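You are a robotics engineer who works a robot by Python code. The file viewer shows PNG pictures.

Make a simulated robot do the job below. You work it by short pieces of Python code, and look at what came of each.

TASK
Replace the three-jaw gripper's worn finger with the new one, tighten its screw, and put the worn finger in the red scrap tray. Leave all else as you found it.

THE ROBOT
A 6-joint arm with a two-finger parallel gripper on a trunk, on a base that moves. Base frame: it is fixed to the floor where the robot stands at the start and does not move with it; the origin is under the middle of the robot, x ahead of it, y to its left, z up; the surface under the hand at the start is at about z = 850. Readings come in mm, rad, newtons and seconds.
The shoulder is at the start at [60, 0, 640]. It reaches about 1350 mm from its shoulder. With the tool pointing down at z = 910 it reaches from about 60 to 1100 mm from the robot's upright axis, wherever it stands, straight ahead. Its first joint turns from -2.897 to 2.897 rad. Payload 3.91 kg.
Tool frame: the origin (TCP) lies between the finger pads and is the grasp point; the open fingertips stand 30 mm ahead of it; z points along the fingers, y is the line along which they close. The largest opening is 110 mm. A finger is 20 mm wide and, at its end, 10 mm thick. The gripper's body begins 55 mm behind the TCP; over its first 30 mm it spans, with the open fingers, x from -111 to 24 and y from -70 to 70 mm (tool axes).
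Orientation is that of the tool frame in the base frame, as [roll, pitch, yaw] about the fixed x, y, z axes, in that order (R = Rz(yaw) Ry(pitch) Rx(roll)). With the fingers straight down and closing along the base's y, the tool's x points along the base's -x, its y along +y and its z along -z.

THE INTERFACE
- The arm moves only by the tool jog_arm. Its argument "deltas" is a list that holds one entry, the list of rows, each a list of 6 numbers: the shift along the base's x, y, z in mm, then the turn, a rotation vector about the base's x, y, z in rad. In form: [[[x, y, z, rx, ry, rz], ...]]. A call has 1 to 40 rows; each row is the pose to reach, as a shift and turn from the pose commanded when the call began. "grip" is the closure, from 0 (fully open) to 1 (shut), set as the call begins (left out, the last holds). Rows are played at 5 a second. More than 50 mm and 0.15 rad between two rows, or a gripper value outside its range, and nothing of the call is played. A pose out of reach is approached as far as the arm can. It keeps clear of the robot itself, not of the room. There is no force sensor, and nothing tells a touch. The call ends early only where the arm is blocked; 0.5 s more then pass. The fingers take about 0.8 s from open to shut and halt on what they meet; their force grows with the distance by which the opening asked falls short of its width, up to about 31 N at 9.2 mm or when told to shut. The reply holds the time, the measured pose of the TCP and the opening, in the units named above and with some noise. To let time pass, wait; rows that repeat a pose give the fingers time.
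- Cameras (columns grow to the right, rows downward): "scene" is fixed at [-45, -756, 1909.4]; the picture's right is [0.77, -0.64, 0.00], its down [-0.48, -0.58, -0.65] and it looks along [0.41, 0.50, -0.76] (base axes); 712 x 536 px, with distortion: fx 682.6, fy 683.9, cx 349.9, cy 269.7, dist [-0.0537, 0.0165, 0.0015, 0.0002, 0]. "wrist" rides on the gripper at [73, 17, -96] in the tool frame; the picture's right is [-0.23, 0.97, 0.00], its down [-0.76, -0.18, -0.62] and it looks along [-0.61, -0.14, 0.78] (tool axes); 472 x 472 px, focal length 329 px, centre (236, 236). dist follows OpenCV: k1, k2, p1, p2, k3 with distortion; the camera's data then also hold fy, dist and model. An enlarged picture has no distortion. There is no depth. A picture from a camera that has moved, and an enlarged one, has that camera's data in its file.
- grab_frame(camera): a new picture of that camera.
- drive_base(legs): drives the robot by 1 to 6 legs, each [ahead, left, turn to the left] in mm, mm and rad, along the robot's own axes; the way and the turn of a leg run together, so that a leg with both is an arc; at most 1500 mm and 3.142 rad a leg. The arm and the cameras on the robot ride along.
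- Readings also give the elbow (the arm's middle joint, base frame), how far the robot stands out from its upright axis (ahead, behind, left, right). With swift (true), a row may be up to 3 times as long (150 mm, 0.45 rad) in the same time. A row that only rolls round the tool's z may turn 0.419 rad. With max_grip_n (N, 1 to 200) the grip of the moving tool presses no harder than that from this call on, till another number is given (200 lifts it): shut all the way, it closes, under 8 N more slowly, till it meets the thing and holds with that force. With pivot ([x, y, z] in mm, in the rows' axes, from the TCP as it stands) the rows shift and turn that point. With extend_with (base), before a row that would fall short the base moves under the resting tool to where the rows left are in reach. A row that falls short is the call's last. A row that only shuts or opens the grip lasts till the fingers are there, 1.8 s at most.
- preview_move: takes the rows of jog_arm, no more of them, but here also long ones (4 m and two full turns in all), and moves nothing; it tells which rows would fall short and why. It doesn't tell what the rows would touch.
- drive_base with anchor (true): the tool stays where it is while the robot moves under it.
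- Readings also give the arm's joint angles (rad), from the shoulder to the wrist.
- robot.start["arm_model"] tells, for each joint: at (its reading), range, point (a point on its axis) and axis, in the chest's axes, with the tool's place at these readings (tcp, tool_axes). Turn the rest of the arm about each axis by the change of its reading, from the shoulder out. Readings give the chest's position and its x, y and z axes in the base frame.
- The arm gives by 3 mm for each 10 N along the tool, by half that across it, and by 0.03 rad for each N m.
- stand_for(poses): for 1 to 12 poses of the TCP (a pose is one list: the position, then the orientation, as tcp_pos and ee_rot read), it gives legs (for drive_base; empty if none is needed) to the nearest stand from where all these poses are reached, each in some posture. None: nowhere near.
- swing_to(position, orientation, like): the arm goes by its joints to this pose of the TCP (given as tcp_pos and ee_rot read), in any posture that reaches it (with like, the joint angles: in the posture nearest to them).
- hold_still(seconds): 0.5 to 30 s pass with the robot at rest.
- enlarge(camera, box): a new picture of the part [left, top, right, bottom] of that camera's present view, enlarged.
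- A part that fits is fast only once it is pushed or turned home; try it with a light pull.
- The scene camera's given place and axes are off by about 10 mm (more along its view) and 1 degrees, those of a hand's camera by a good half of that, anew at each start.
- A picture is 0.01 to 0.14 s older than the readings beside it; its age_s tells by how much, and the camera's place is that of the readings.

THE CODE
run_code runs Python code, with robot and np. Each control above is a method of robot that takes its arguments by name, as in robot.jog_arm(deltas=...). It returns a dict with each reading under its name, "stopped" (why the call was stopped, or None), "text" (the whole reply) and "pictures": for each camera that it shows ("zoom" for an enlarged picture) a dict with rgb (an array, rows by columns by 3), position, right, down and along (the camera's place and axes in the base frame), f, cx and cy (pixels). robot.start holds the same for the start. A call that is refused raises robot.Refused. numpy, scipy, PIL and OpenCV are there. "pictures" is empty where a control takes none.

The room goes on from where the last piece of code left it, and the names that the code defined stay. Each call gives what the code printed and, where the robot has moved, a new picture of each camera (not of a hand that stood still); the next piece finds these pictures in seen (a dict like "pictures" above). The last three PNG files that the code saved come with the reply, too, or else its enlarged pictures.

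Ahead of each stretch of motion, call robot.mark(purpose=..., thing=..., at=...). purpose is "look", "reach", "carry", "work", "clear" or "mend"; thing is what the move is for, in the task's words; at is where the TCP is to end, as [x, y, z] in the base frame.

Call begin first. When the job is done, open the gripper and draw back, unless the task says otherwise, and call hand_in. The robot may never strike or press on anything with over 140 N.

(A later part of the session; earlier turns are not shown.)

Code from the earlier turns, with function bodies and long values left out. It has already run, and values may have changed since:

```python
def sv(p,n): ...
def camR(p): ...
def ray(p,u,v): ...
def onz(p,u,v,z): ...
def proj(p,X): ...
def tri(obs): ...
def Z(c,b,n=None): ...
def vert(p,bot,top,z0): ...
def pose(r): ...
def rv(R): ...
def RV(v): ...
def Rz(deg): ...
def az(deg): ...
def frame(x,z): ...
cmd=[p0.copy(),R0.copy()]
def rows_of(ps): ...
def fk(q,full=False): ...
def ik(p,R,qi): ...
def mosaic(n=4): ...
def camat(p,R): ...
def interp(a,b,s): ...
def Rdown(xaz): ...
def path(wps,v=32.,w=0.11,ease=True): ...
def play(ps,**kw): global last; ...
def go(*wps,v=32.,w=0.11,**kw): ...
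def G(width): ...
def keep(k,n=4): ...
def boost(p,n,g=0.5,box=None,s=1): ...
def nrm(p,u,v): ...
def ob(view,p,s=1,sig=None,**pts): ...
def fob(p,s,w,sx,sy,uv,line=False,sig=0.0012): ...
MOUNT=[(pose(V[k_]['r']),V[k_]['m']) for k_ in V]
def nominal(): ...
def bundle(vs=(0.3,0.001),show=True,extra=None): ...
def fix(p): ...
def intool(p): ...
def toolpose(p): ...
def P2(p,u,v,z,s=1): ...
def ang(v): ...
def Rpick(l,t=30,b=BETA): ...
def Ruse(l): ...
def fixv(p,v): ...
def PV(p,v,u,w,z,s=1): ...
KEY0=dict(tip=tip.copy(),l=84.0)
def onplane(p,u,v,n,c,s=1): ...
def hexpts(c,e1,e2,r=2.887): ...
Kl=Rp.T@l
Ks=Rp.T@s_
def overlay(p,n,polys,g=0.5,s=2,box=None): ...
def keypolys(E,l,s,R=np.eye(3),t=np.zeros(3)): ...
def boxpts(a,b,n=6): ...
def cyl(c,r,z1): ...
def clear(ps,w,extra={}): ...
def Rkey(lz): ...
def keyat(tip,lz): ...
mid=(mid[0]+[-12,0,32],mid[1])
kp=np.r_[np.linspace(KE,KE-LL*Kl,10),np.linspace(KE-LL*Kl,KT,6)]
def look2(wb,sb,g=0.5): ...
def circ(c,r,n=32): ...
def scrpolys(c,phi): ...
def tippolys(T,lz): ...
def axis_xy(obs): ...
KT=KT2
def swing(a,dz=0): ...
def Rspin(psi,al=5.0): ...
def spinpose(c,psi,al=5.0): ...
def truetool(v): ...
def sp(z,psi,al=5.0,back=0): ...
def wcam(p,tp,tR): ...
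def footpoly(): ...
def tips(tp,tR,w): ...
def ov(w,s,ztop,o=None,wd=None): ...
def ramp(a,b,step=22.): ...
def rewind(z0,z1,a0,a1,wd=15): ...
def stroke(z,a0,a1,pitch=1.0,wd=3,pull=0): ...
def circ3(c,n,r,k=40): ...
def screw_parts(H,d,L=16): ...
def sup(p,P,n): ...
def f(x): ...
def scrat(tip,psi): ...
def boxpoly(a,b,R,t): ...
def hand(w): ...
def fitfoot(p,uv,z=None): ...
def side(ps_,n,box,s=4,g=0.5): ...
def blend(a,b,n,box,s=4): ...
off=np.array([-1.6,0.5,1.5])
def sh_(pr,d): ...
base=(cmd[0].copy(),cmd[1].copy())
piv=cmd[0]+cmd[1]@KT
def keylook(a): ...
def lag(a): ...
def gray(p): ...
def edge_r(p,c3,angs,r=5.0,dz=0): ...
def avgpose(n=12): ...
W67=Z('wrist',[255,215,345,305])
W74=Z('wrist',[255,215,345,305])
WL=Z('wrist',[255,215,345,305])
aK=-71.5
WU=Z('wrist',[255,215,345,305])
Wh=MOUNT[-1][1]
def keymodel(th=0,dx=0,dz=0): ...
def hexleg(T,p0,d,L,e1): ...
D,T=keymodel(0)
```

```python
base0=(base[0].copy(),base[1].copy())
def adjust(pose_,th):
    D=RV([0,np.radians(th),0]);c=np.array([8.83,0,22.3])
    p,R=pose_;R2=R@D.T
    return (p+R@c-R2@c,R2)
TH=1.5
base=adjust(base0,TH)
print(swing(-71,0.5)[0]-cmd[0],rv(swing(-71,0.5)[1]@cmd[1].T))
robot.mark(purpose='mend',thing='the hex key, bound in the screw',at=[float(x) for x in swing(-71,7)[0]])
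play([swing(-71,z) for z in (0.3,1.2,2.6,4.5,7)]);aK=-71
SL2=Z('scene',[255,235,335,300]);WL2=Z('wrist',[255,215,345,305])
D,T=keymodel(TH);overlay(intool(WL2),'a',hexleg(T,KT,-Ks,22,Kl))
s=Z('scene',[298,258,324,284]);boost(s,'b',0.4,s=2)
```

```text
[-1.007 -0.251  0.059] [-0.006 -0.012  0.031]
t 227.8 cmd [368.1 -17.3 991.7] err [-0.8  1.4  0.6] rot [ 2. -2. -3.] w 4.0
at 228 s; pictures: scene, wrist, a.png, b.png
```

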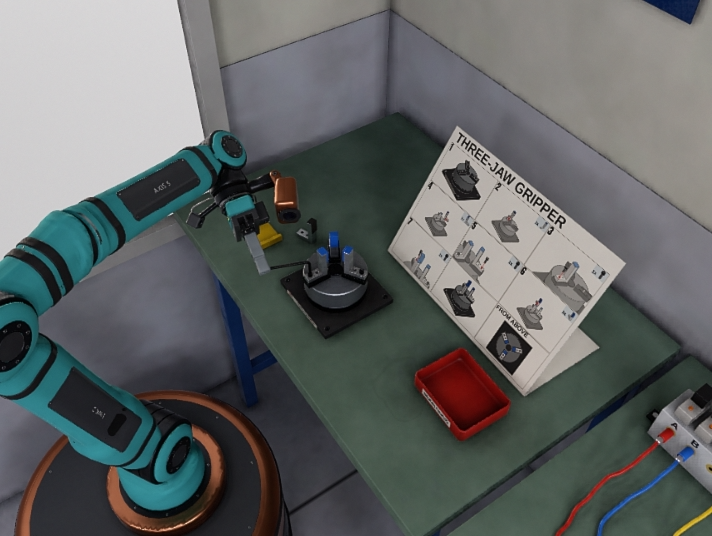

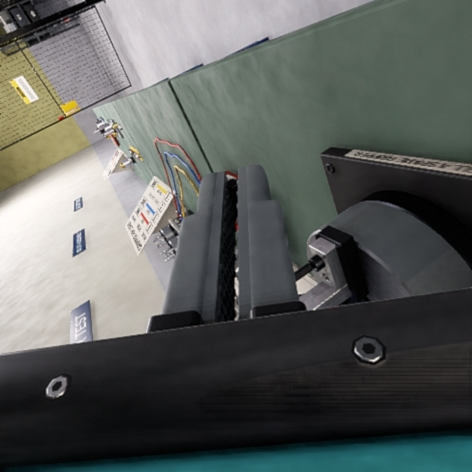

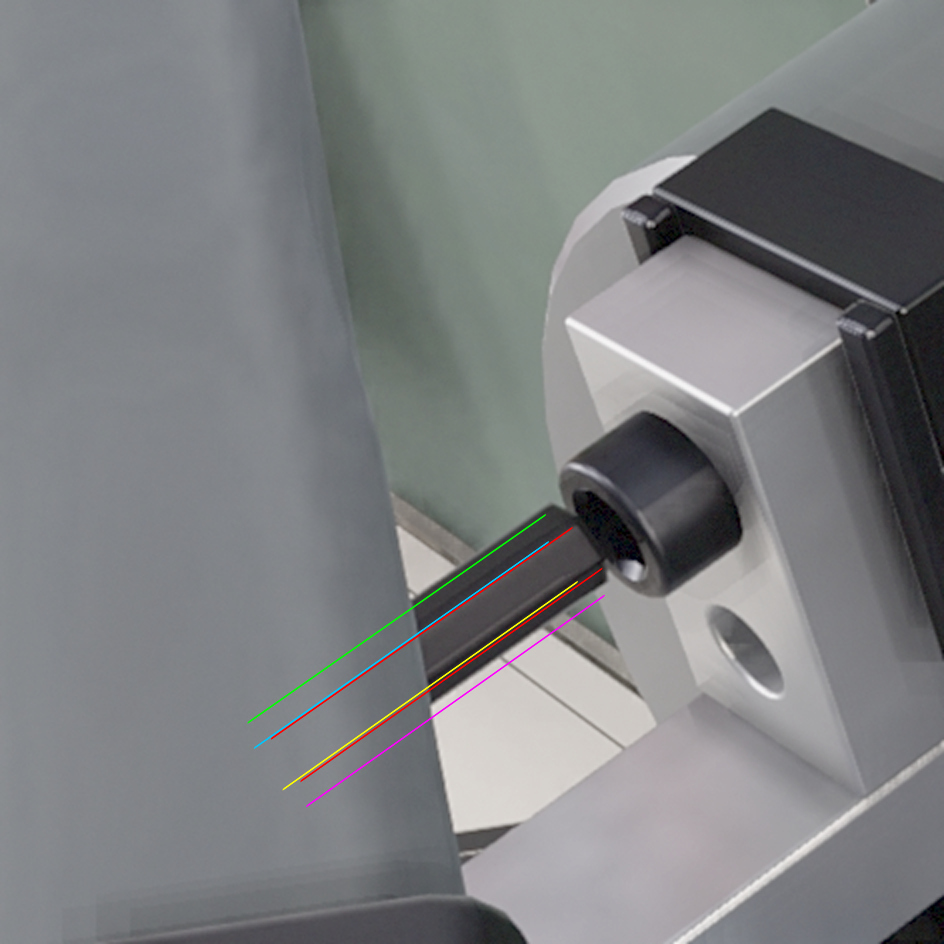

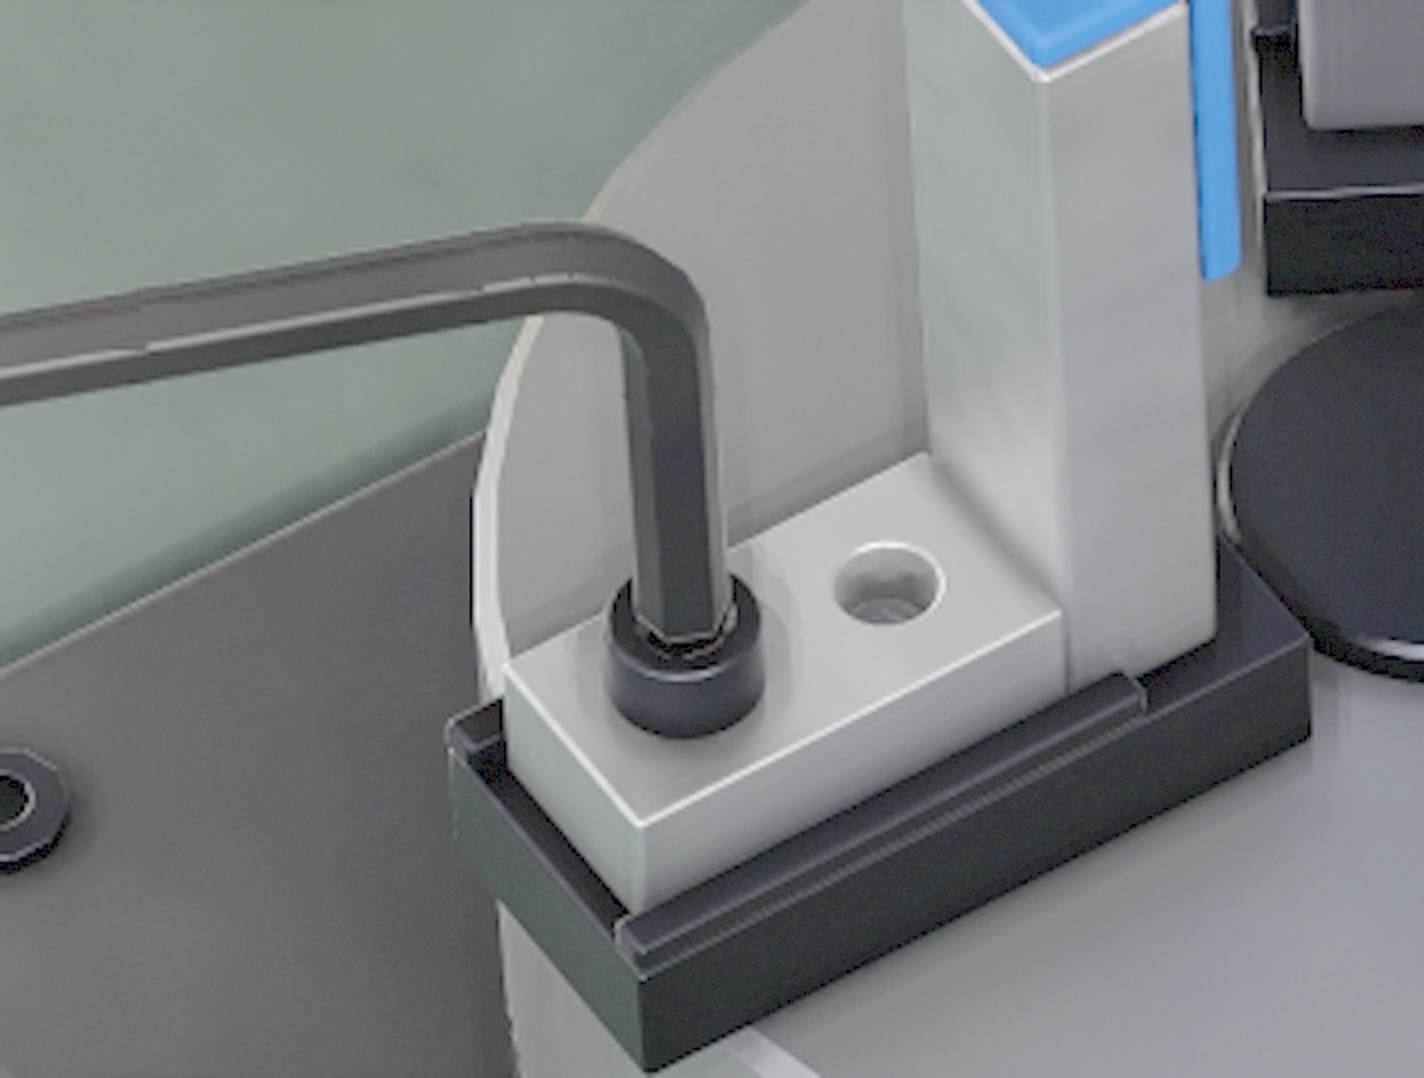

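```python
w=Z('wrist',[295,243,335,283]);F=fix(w)
boost(w,'a',0.35,s=2)
s=Z('scene',[305,268,317,280]);boost(s,'b',0.35,s=2)
Hc=np.array([437.0,-72.6,945.1])
def ring(c,r,n=48,a0=0): return np.array([c+r*az(a0+360*i/n) for i in range(n)])
overlay(F,'c',[ring(Hc,5),ring(Hc,3.1,6,34),ring(Hc-[0,0,5.8],5)],g=0.35)
```

```text
at 228 s; pictures: a.png, b.png, c.png
```

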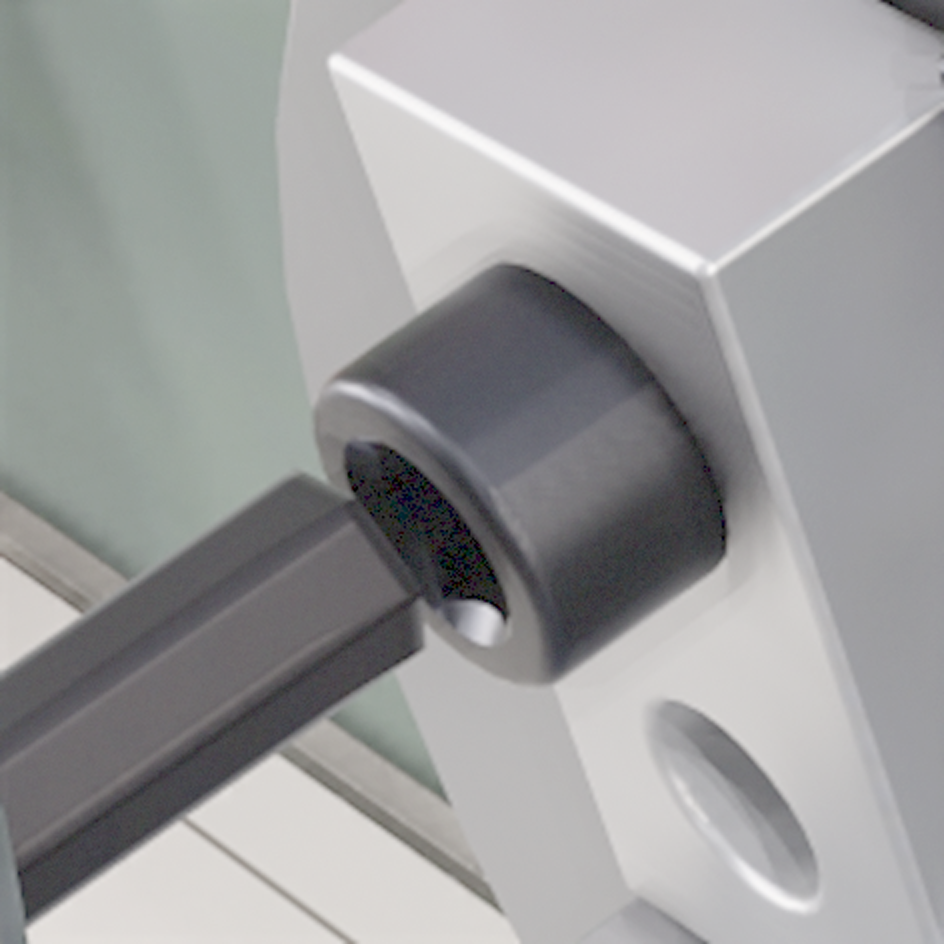

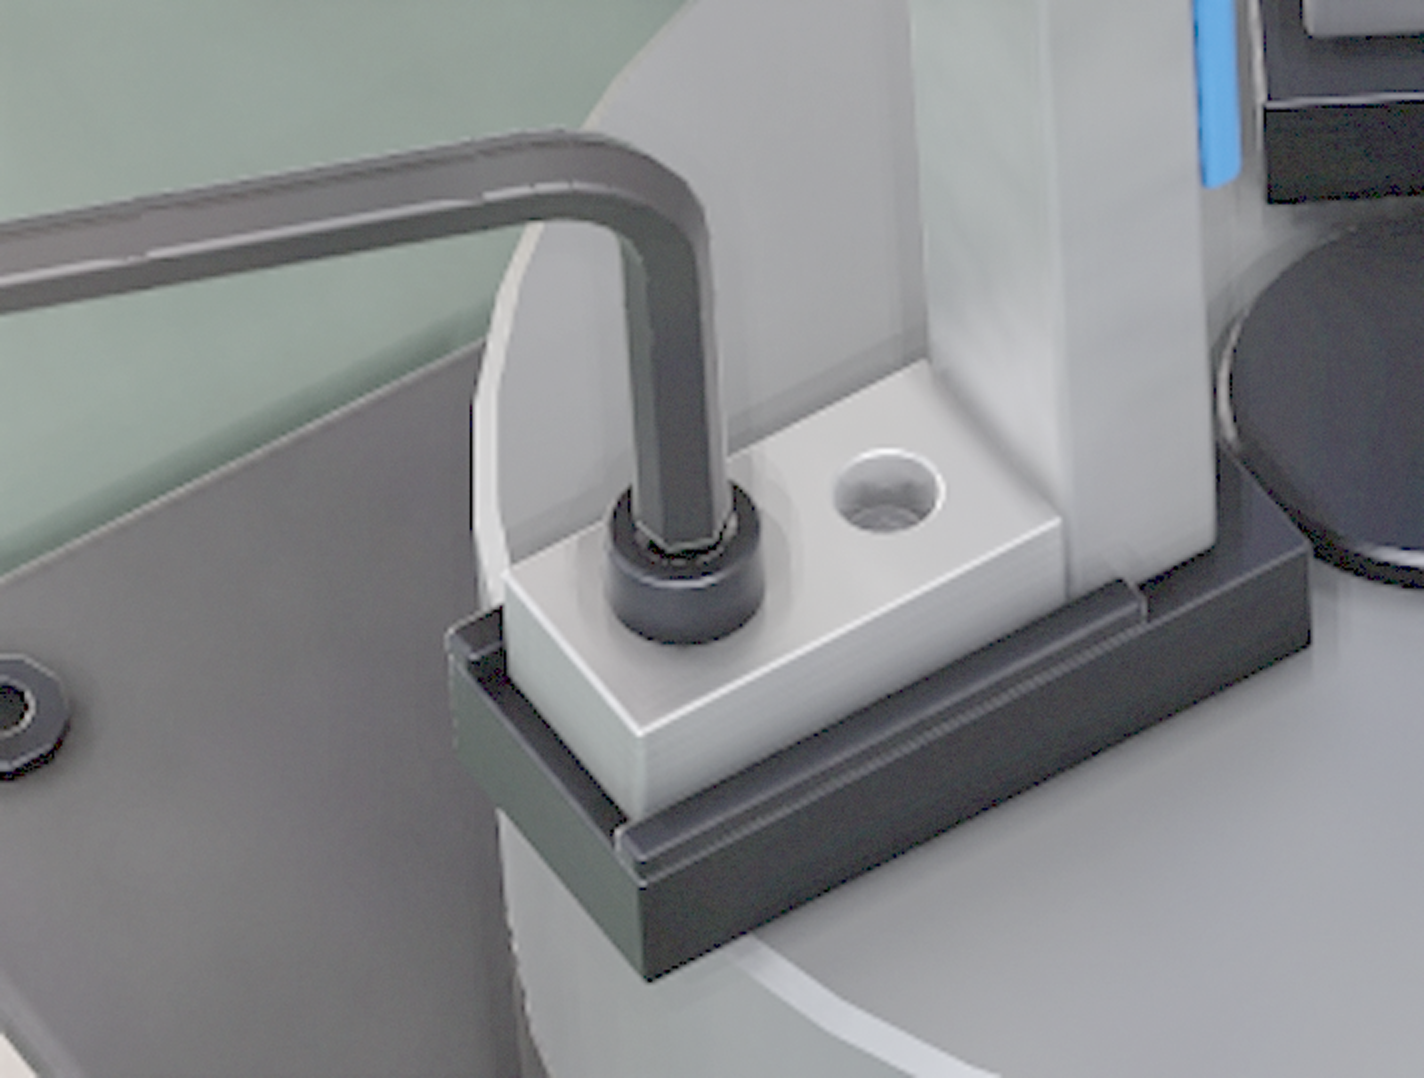

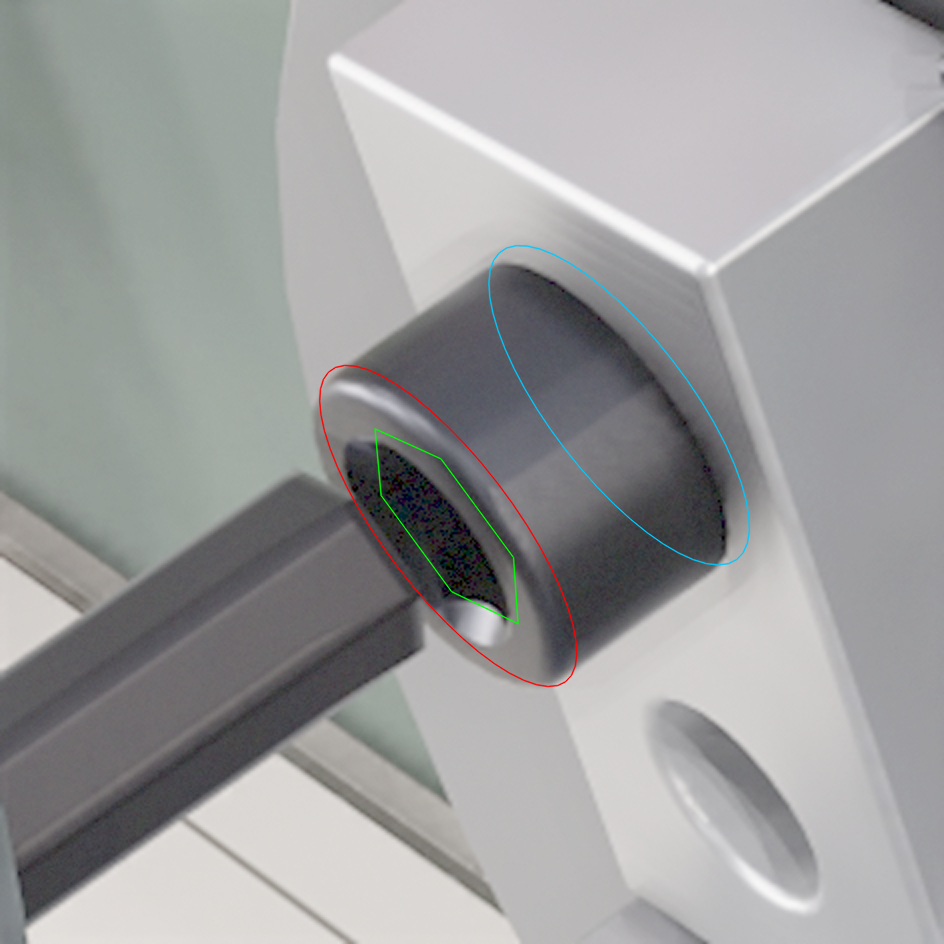

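```python
TH=2.15;base=adjust(base0,TH)
ps=[swing(-71+61*(0.5*u+0.5*(3*u*u-2*u**3)),7+1.5*np.sin(np.pi*u)) for u in np.arange(1,12)/11]
print(robot.preview_move(deltas=[rows_of(ps)])['text'][:200])
robot.mark(purpose='work',thing="the new finger's screw (second stroke with the key)",at=[float(x) for x in ps[-1][0]])
play(ps);aK=-10
w,s=look2([290,238,345,293],[298,255,326,282],0.4)
```

```text
every row is in reach
t 231.4 cmd [ 354.5 -108.9  991.7] err [-0.2  2.1  0.6] rot [-0.  5. -2.] w 4.0 
off [-0.37  1.32  0.3 ] [ 0.6  3.  -2.1]
at 231 s; pictures: scene, wrist, a.png, b.png
```

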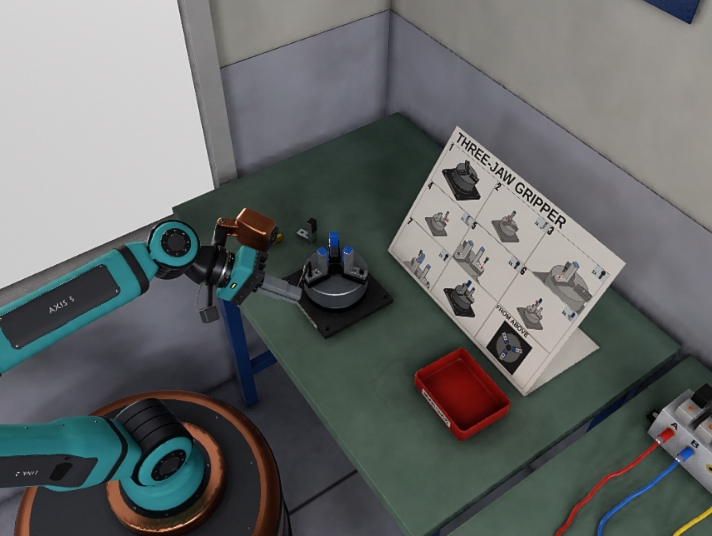

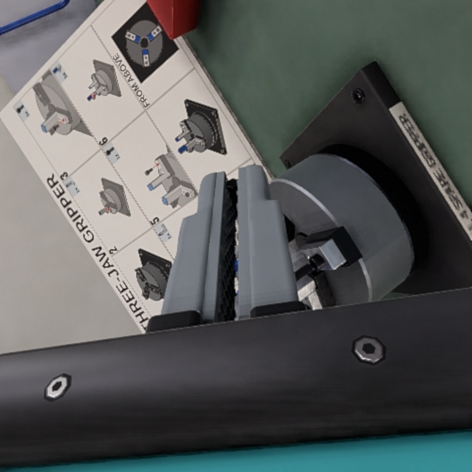

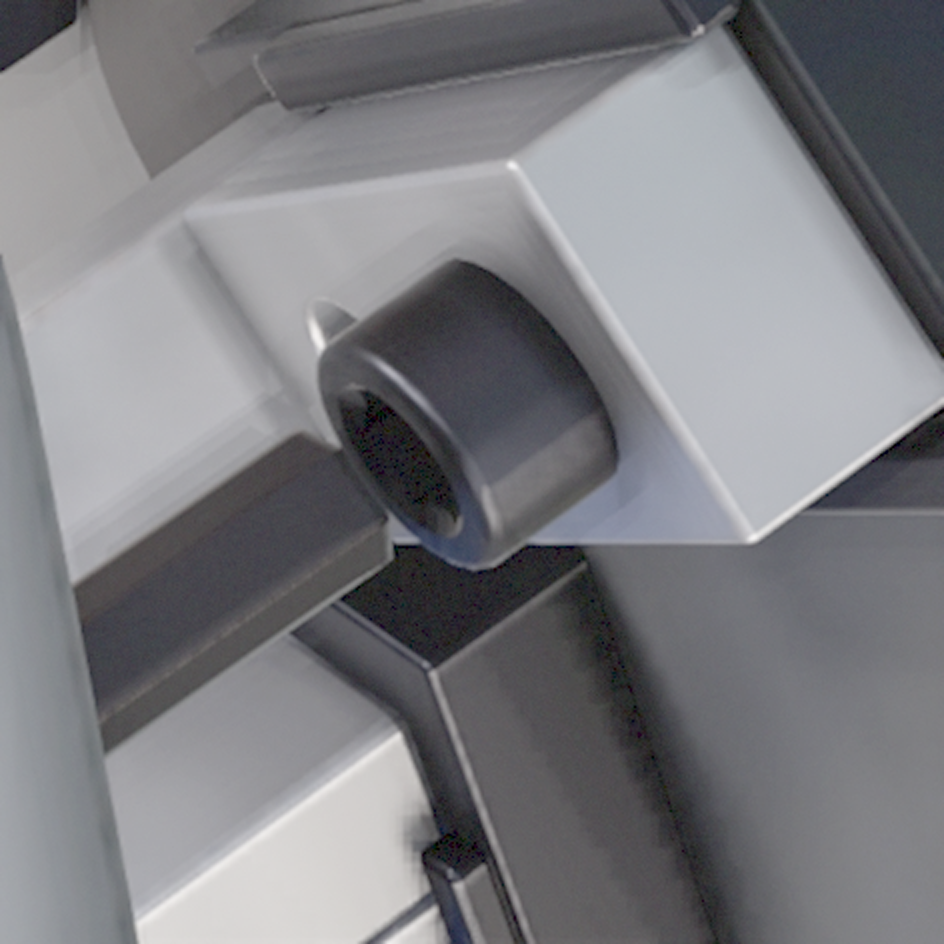

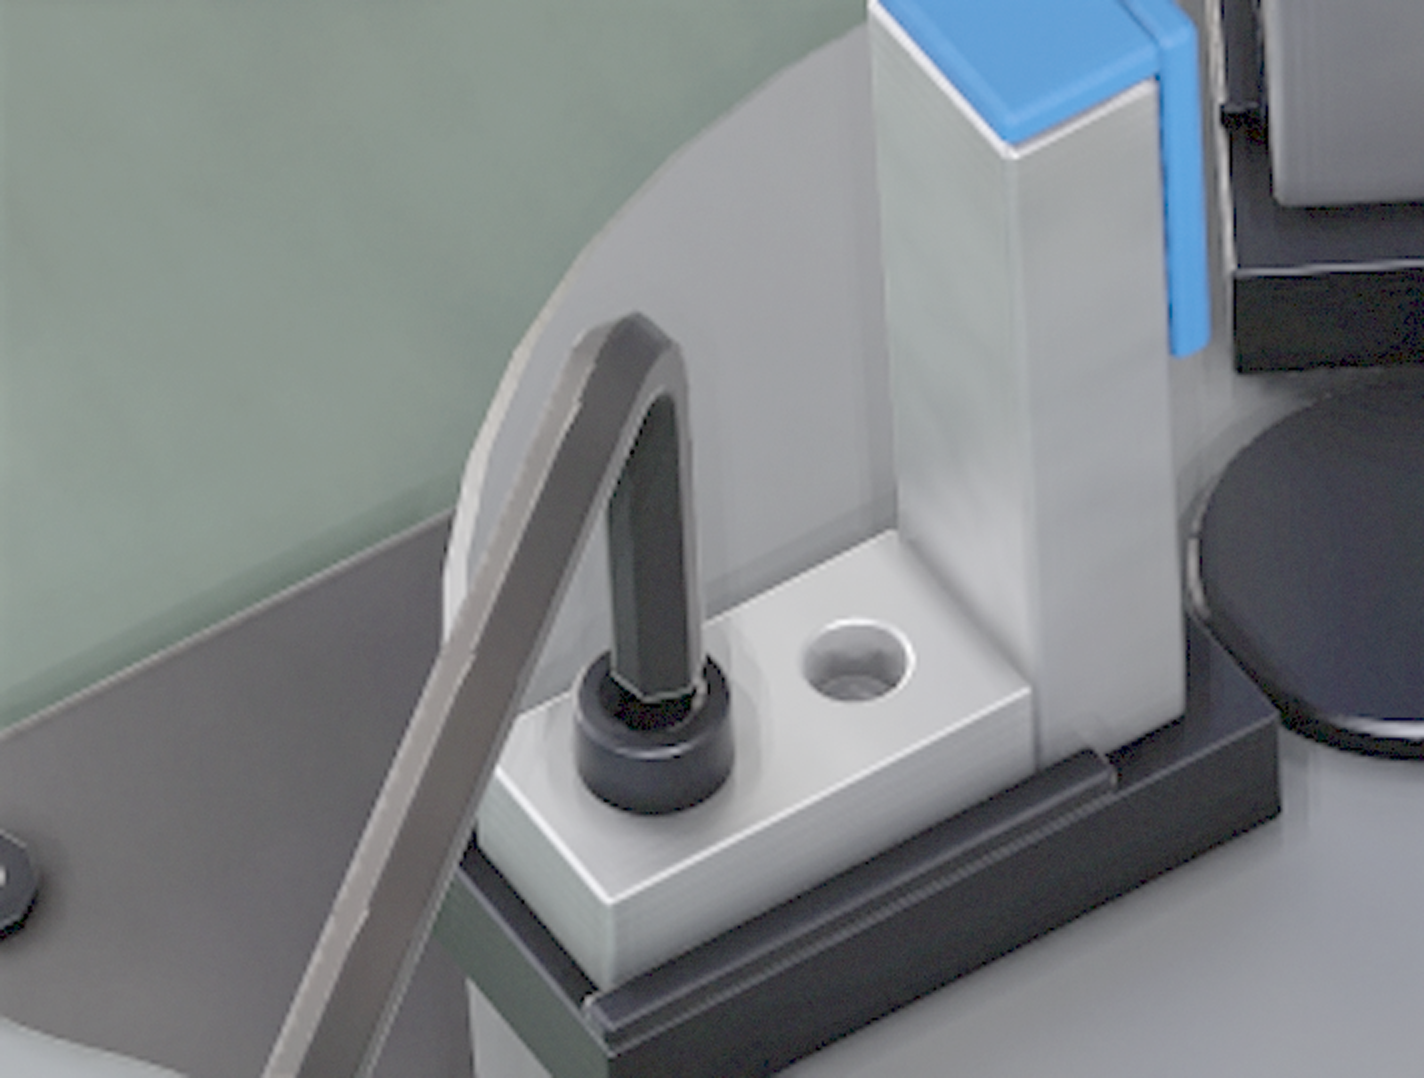

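```python
dxy=np.array([-0.25,0.05,0]);base=(base[0]+dxy,base[1]);piv=piv+dxy;base0=(base0[0]+dxy,base0[1])
robot.mark(purpose='work',thing="the new finger's screw (second stroke with the key)",at=[float(x) for x in swing(-10,0.7)[0]])
play([swing(-10,z) for z in (5.5,3.6,1.8,0.7)])
w,s=look2([290,238,345,293],[298,255,326,282],0.4)
REC={}
def rec(k):
    REC[k]=dict(a=aK,cmd=(cmd[0].copy(),cmd[1].copy()),S=Z('scene',[255,235,345,320]),W=Z('wrist',[255,215,345,305]),E=Z('wrist',[215,160,275,220]),H=Z('scene',[298,255,326,282]))
rec('in')
```

```text
t 232.6 cmd [ 354.3 -108.8  985.4] err [-1.8  1.1  2.8] rot [ 3.  2. -0.] w 4.0 
off [-1.42  1.3   1.82] [2.8 0.2 1.1]
at 233 s; pictures: scene, wrist, a.png, b.png
```

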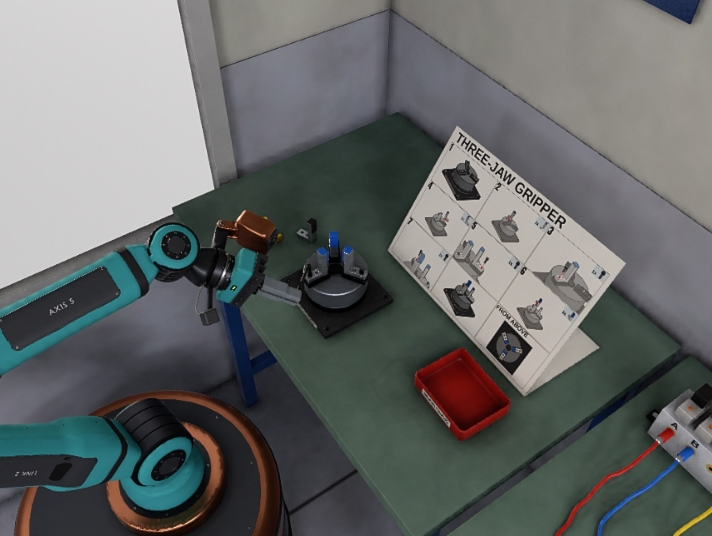

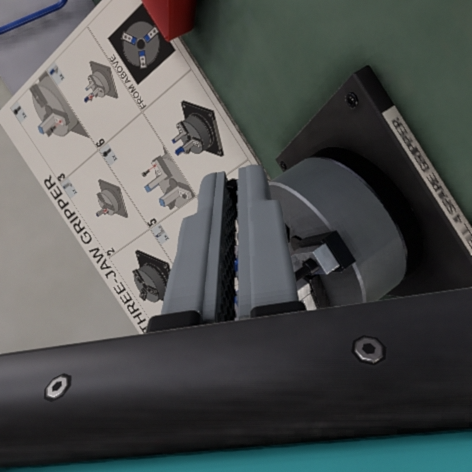

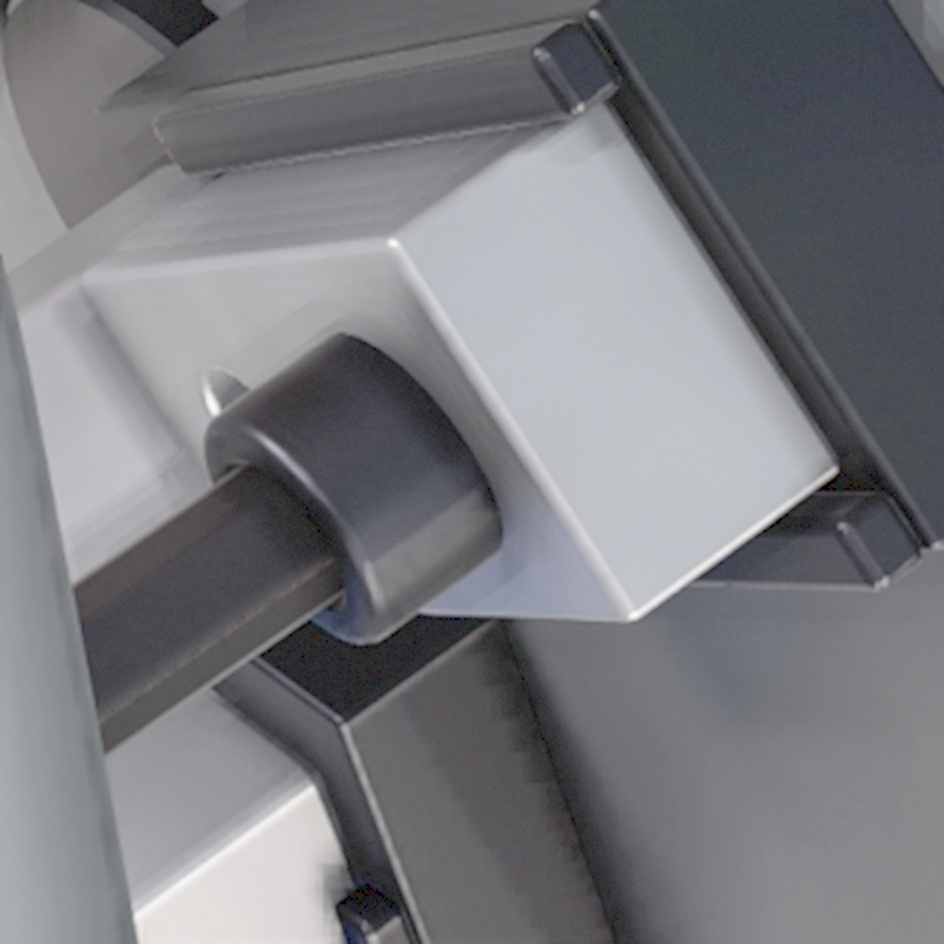

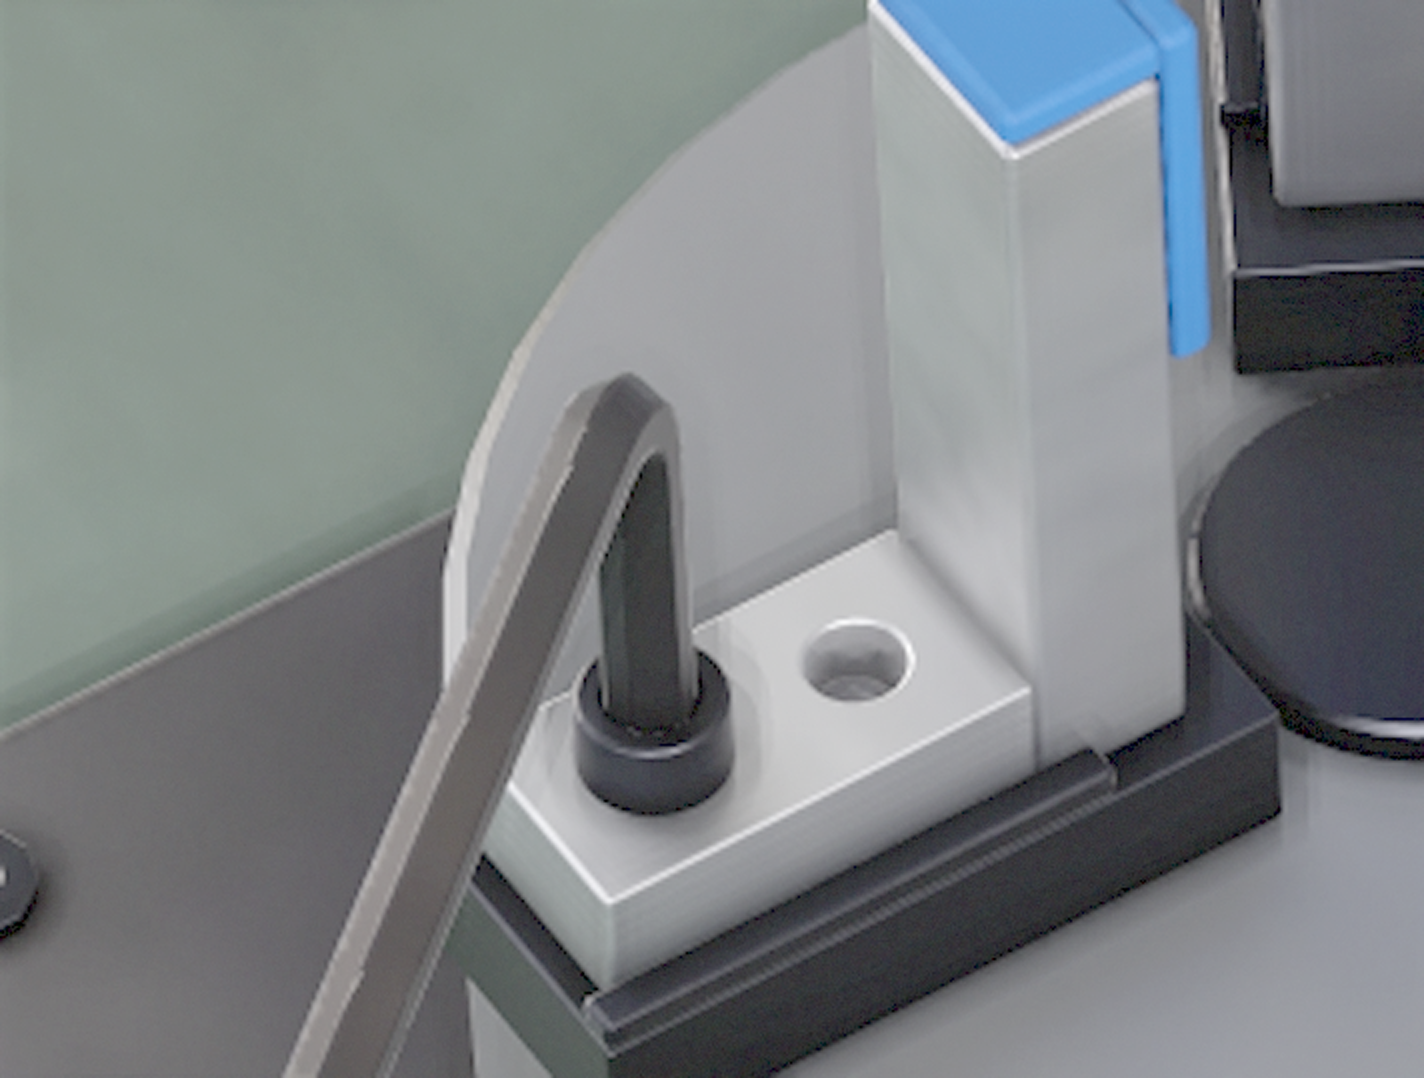

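```python
play([swing(-10,-0.4),swing(-13,-0.4),swing(-18,-0.4),swing(-24,-0.4),swing(-28,-0.4)]);aK=-28
rec(-28)
w,s=look2([290,238,345,293],[298,255,326,282],0.4)
B=np.array([437.0,-72.6,941.4+33.2])
overlay(fix(REC[-28]['S']),'c',[np.array([B,B+75*az(225+aK)]),np.array([B,B-[0,0,33.2]])])
print(lag(aK))
```

```text
t 234.1 cmd [347.8 -81.  984.3] err [-2.8 -0.6  0.6] rot [-8. -0. -0.] w 4.0 
off [-1.52 -1.22  2.04] [-6.   0.9  0.8]
(-0.23151602362857449, np.float64(-0.23821776110140153))
at 234 s; pictures: scene, wrist, a.png, b.png, c.png
```

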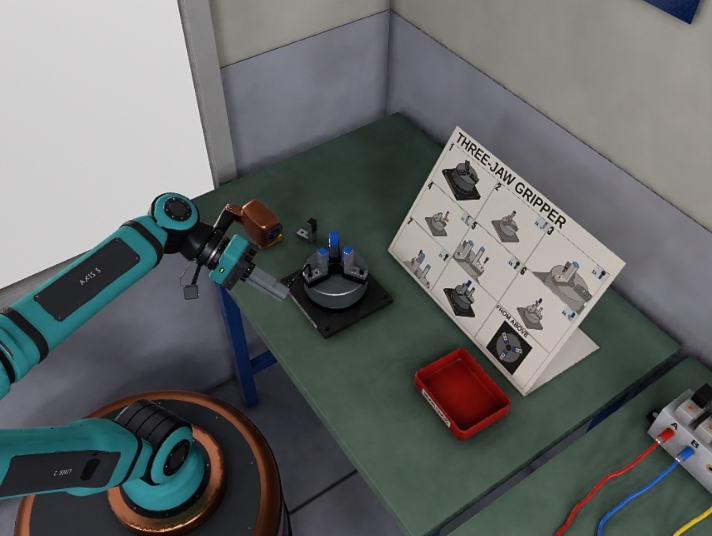

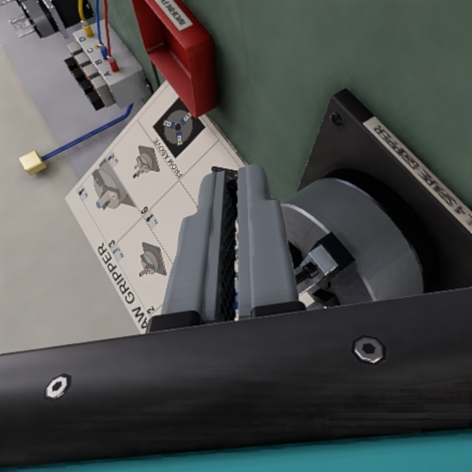

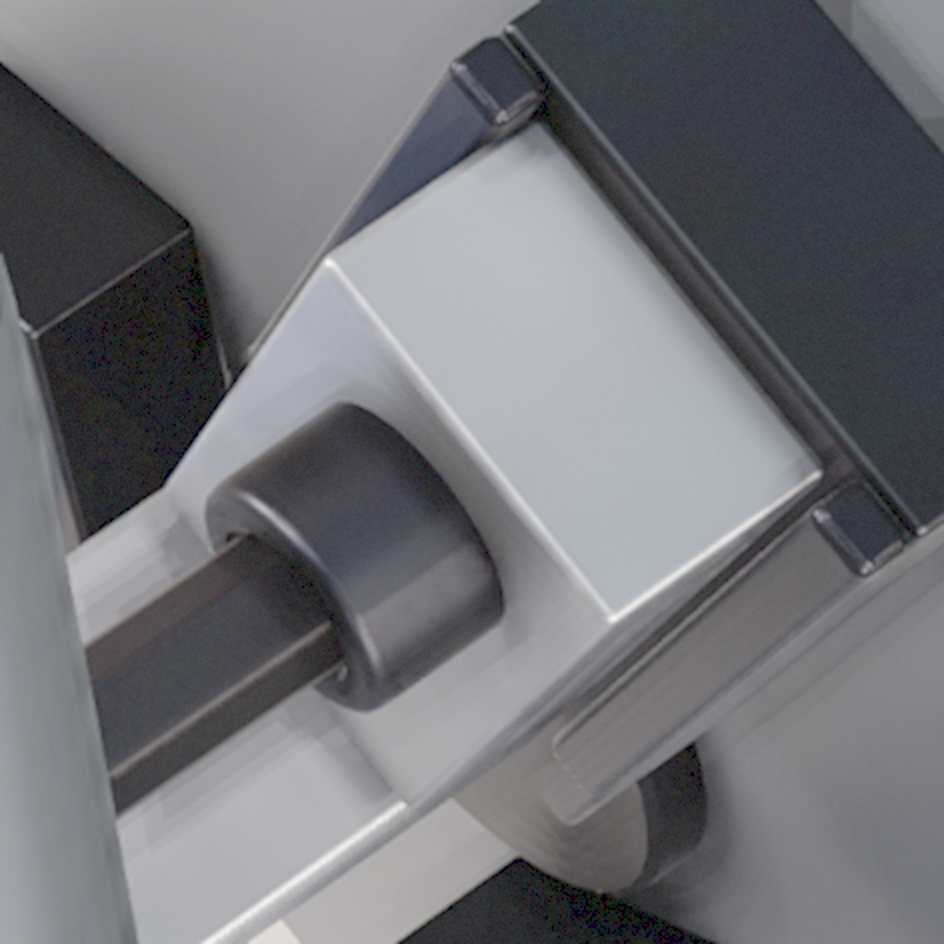

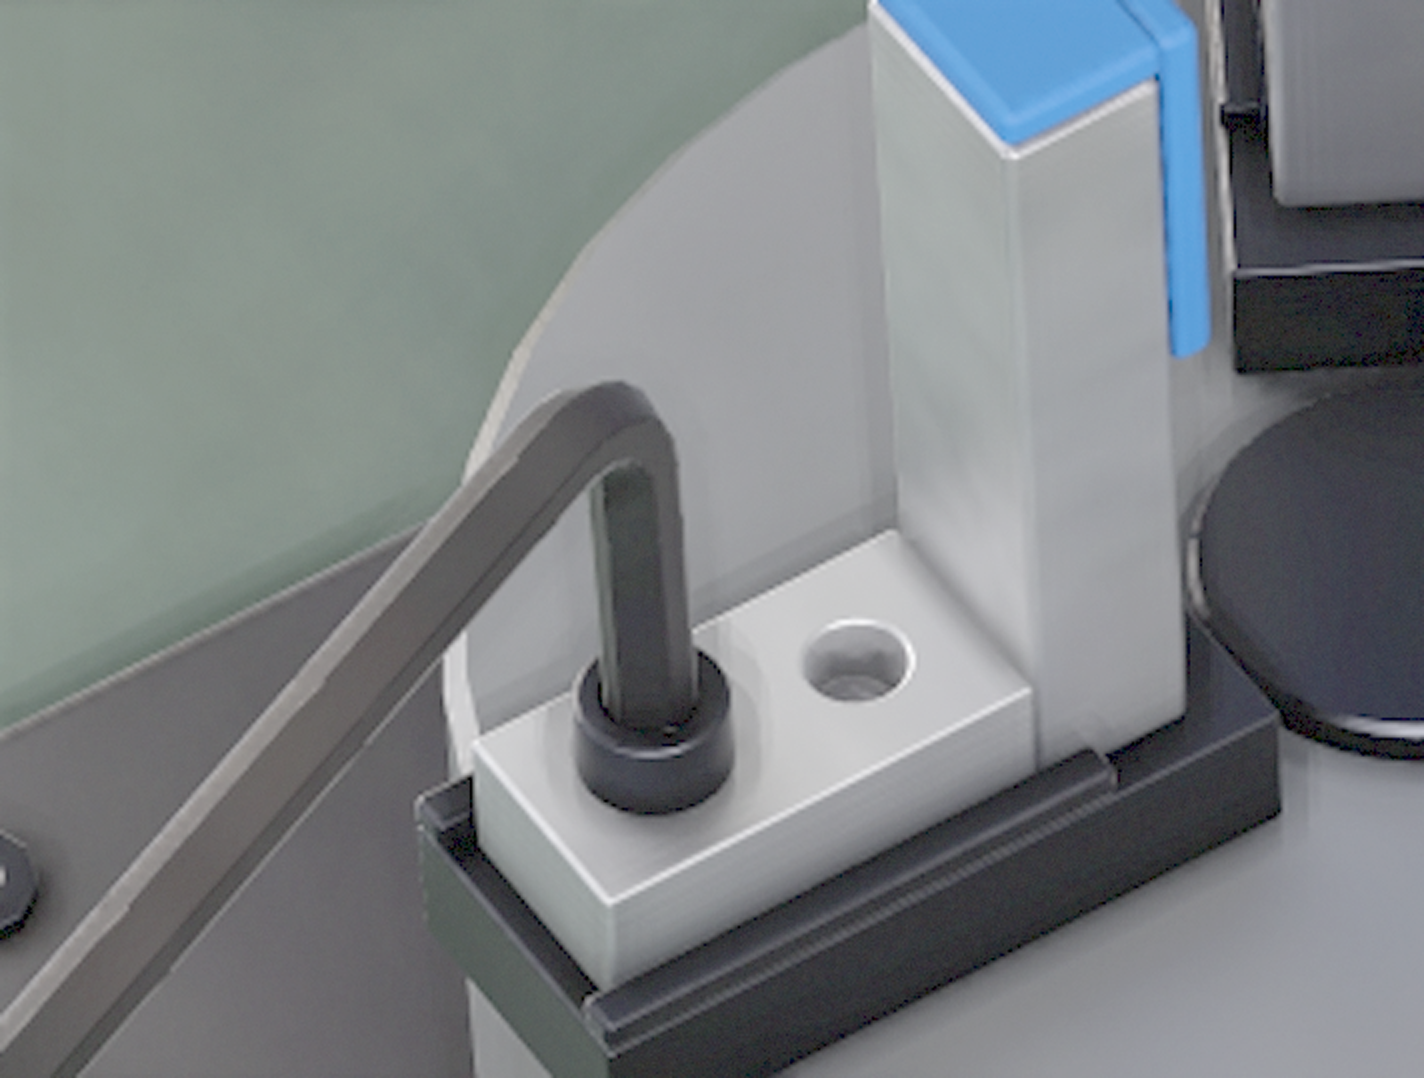

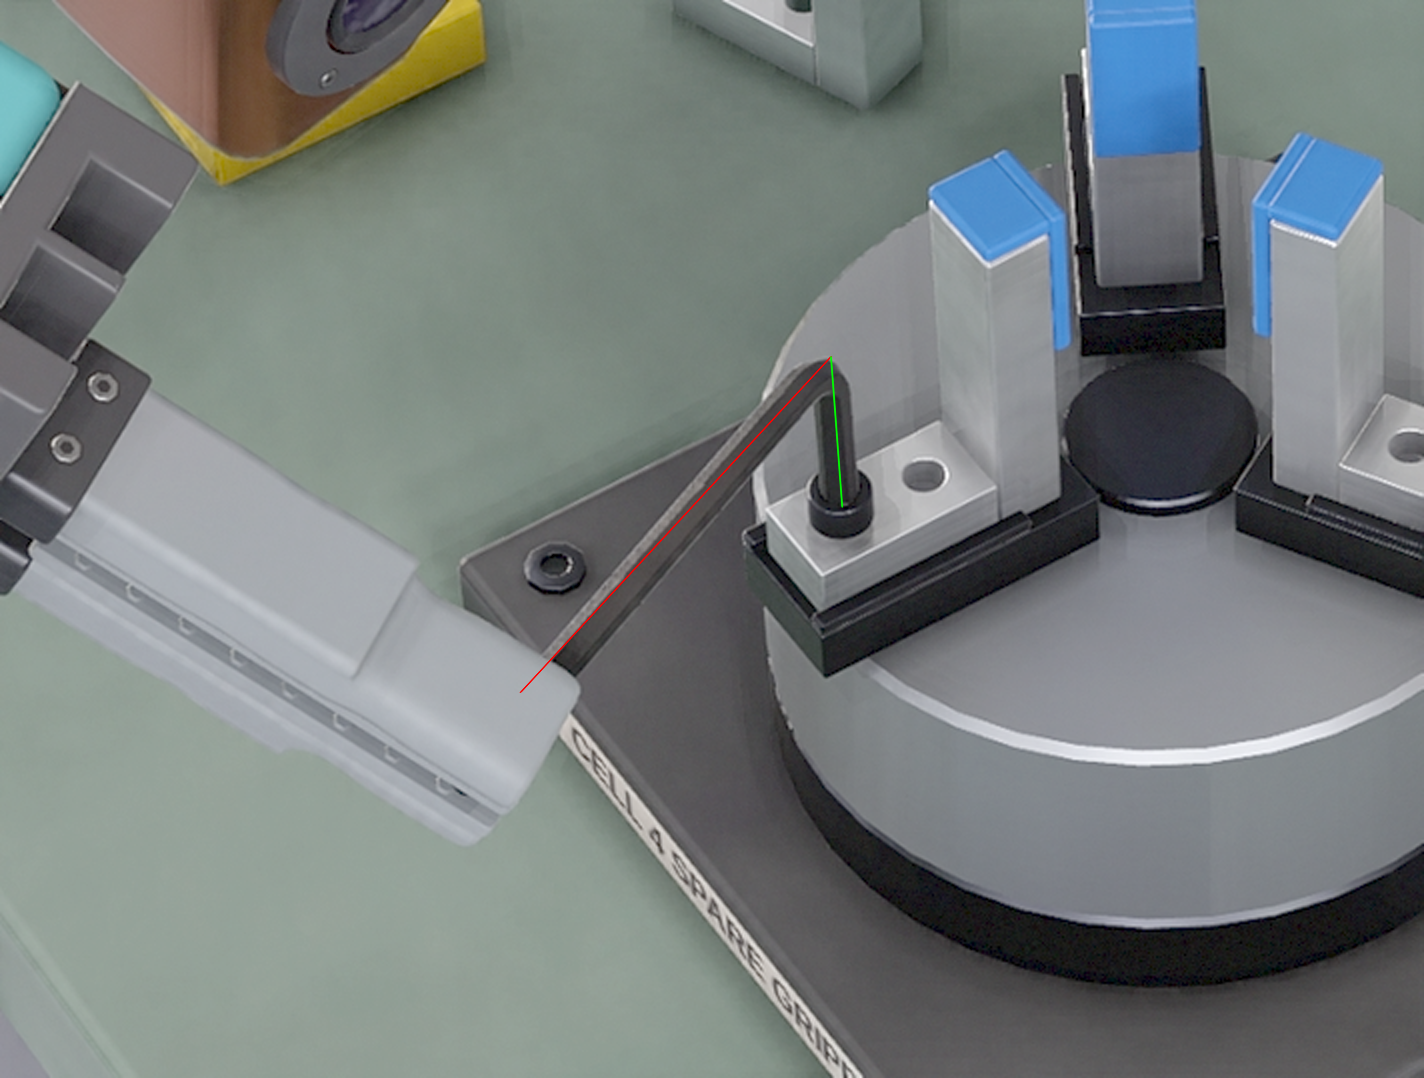

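```python
play([swing(-32,-0.6),swing(-37,-0.6),swing(-41,-0.6)]);aK=-41
rec(aK)
w,s=look2([290,238,345,293],[298,255,326,282],0.4)
overlay(fix(REC[aK]['S']),'c',[np.array([B,B+75*az(225+aK)]),np.array([B,B-[0,0,33.2]])])
print(lag(aK))
```

```text
t 235.3 cmd [348.6 -60.3 984.1] err [-3.1 -0.6  1.5] rot [-7. -1. -8.] w 4.0 
off [-2.61  0.03  1.1 ] [-4.1 -1.5 -6.3]
(0.3504260652133607, np.float64(-8.251761740527042))
at 235 s; pictures: scene, wrist, a.png, b.png, c.png
```

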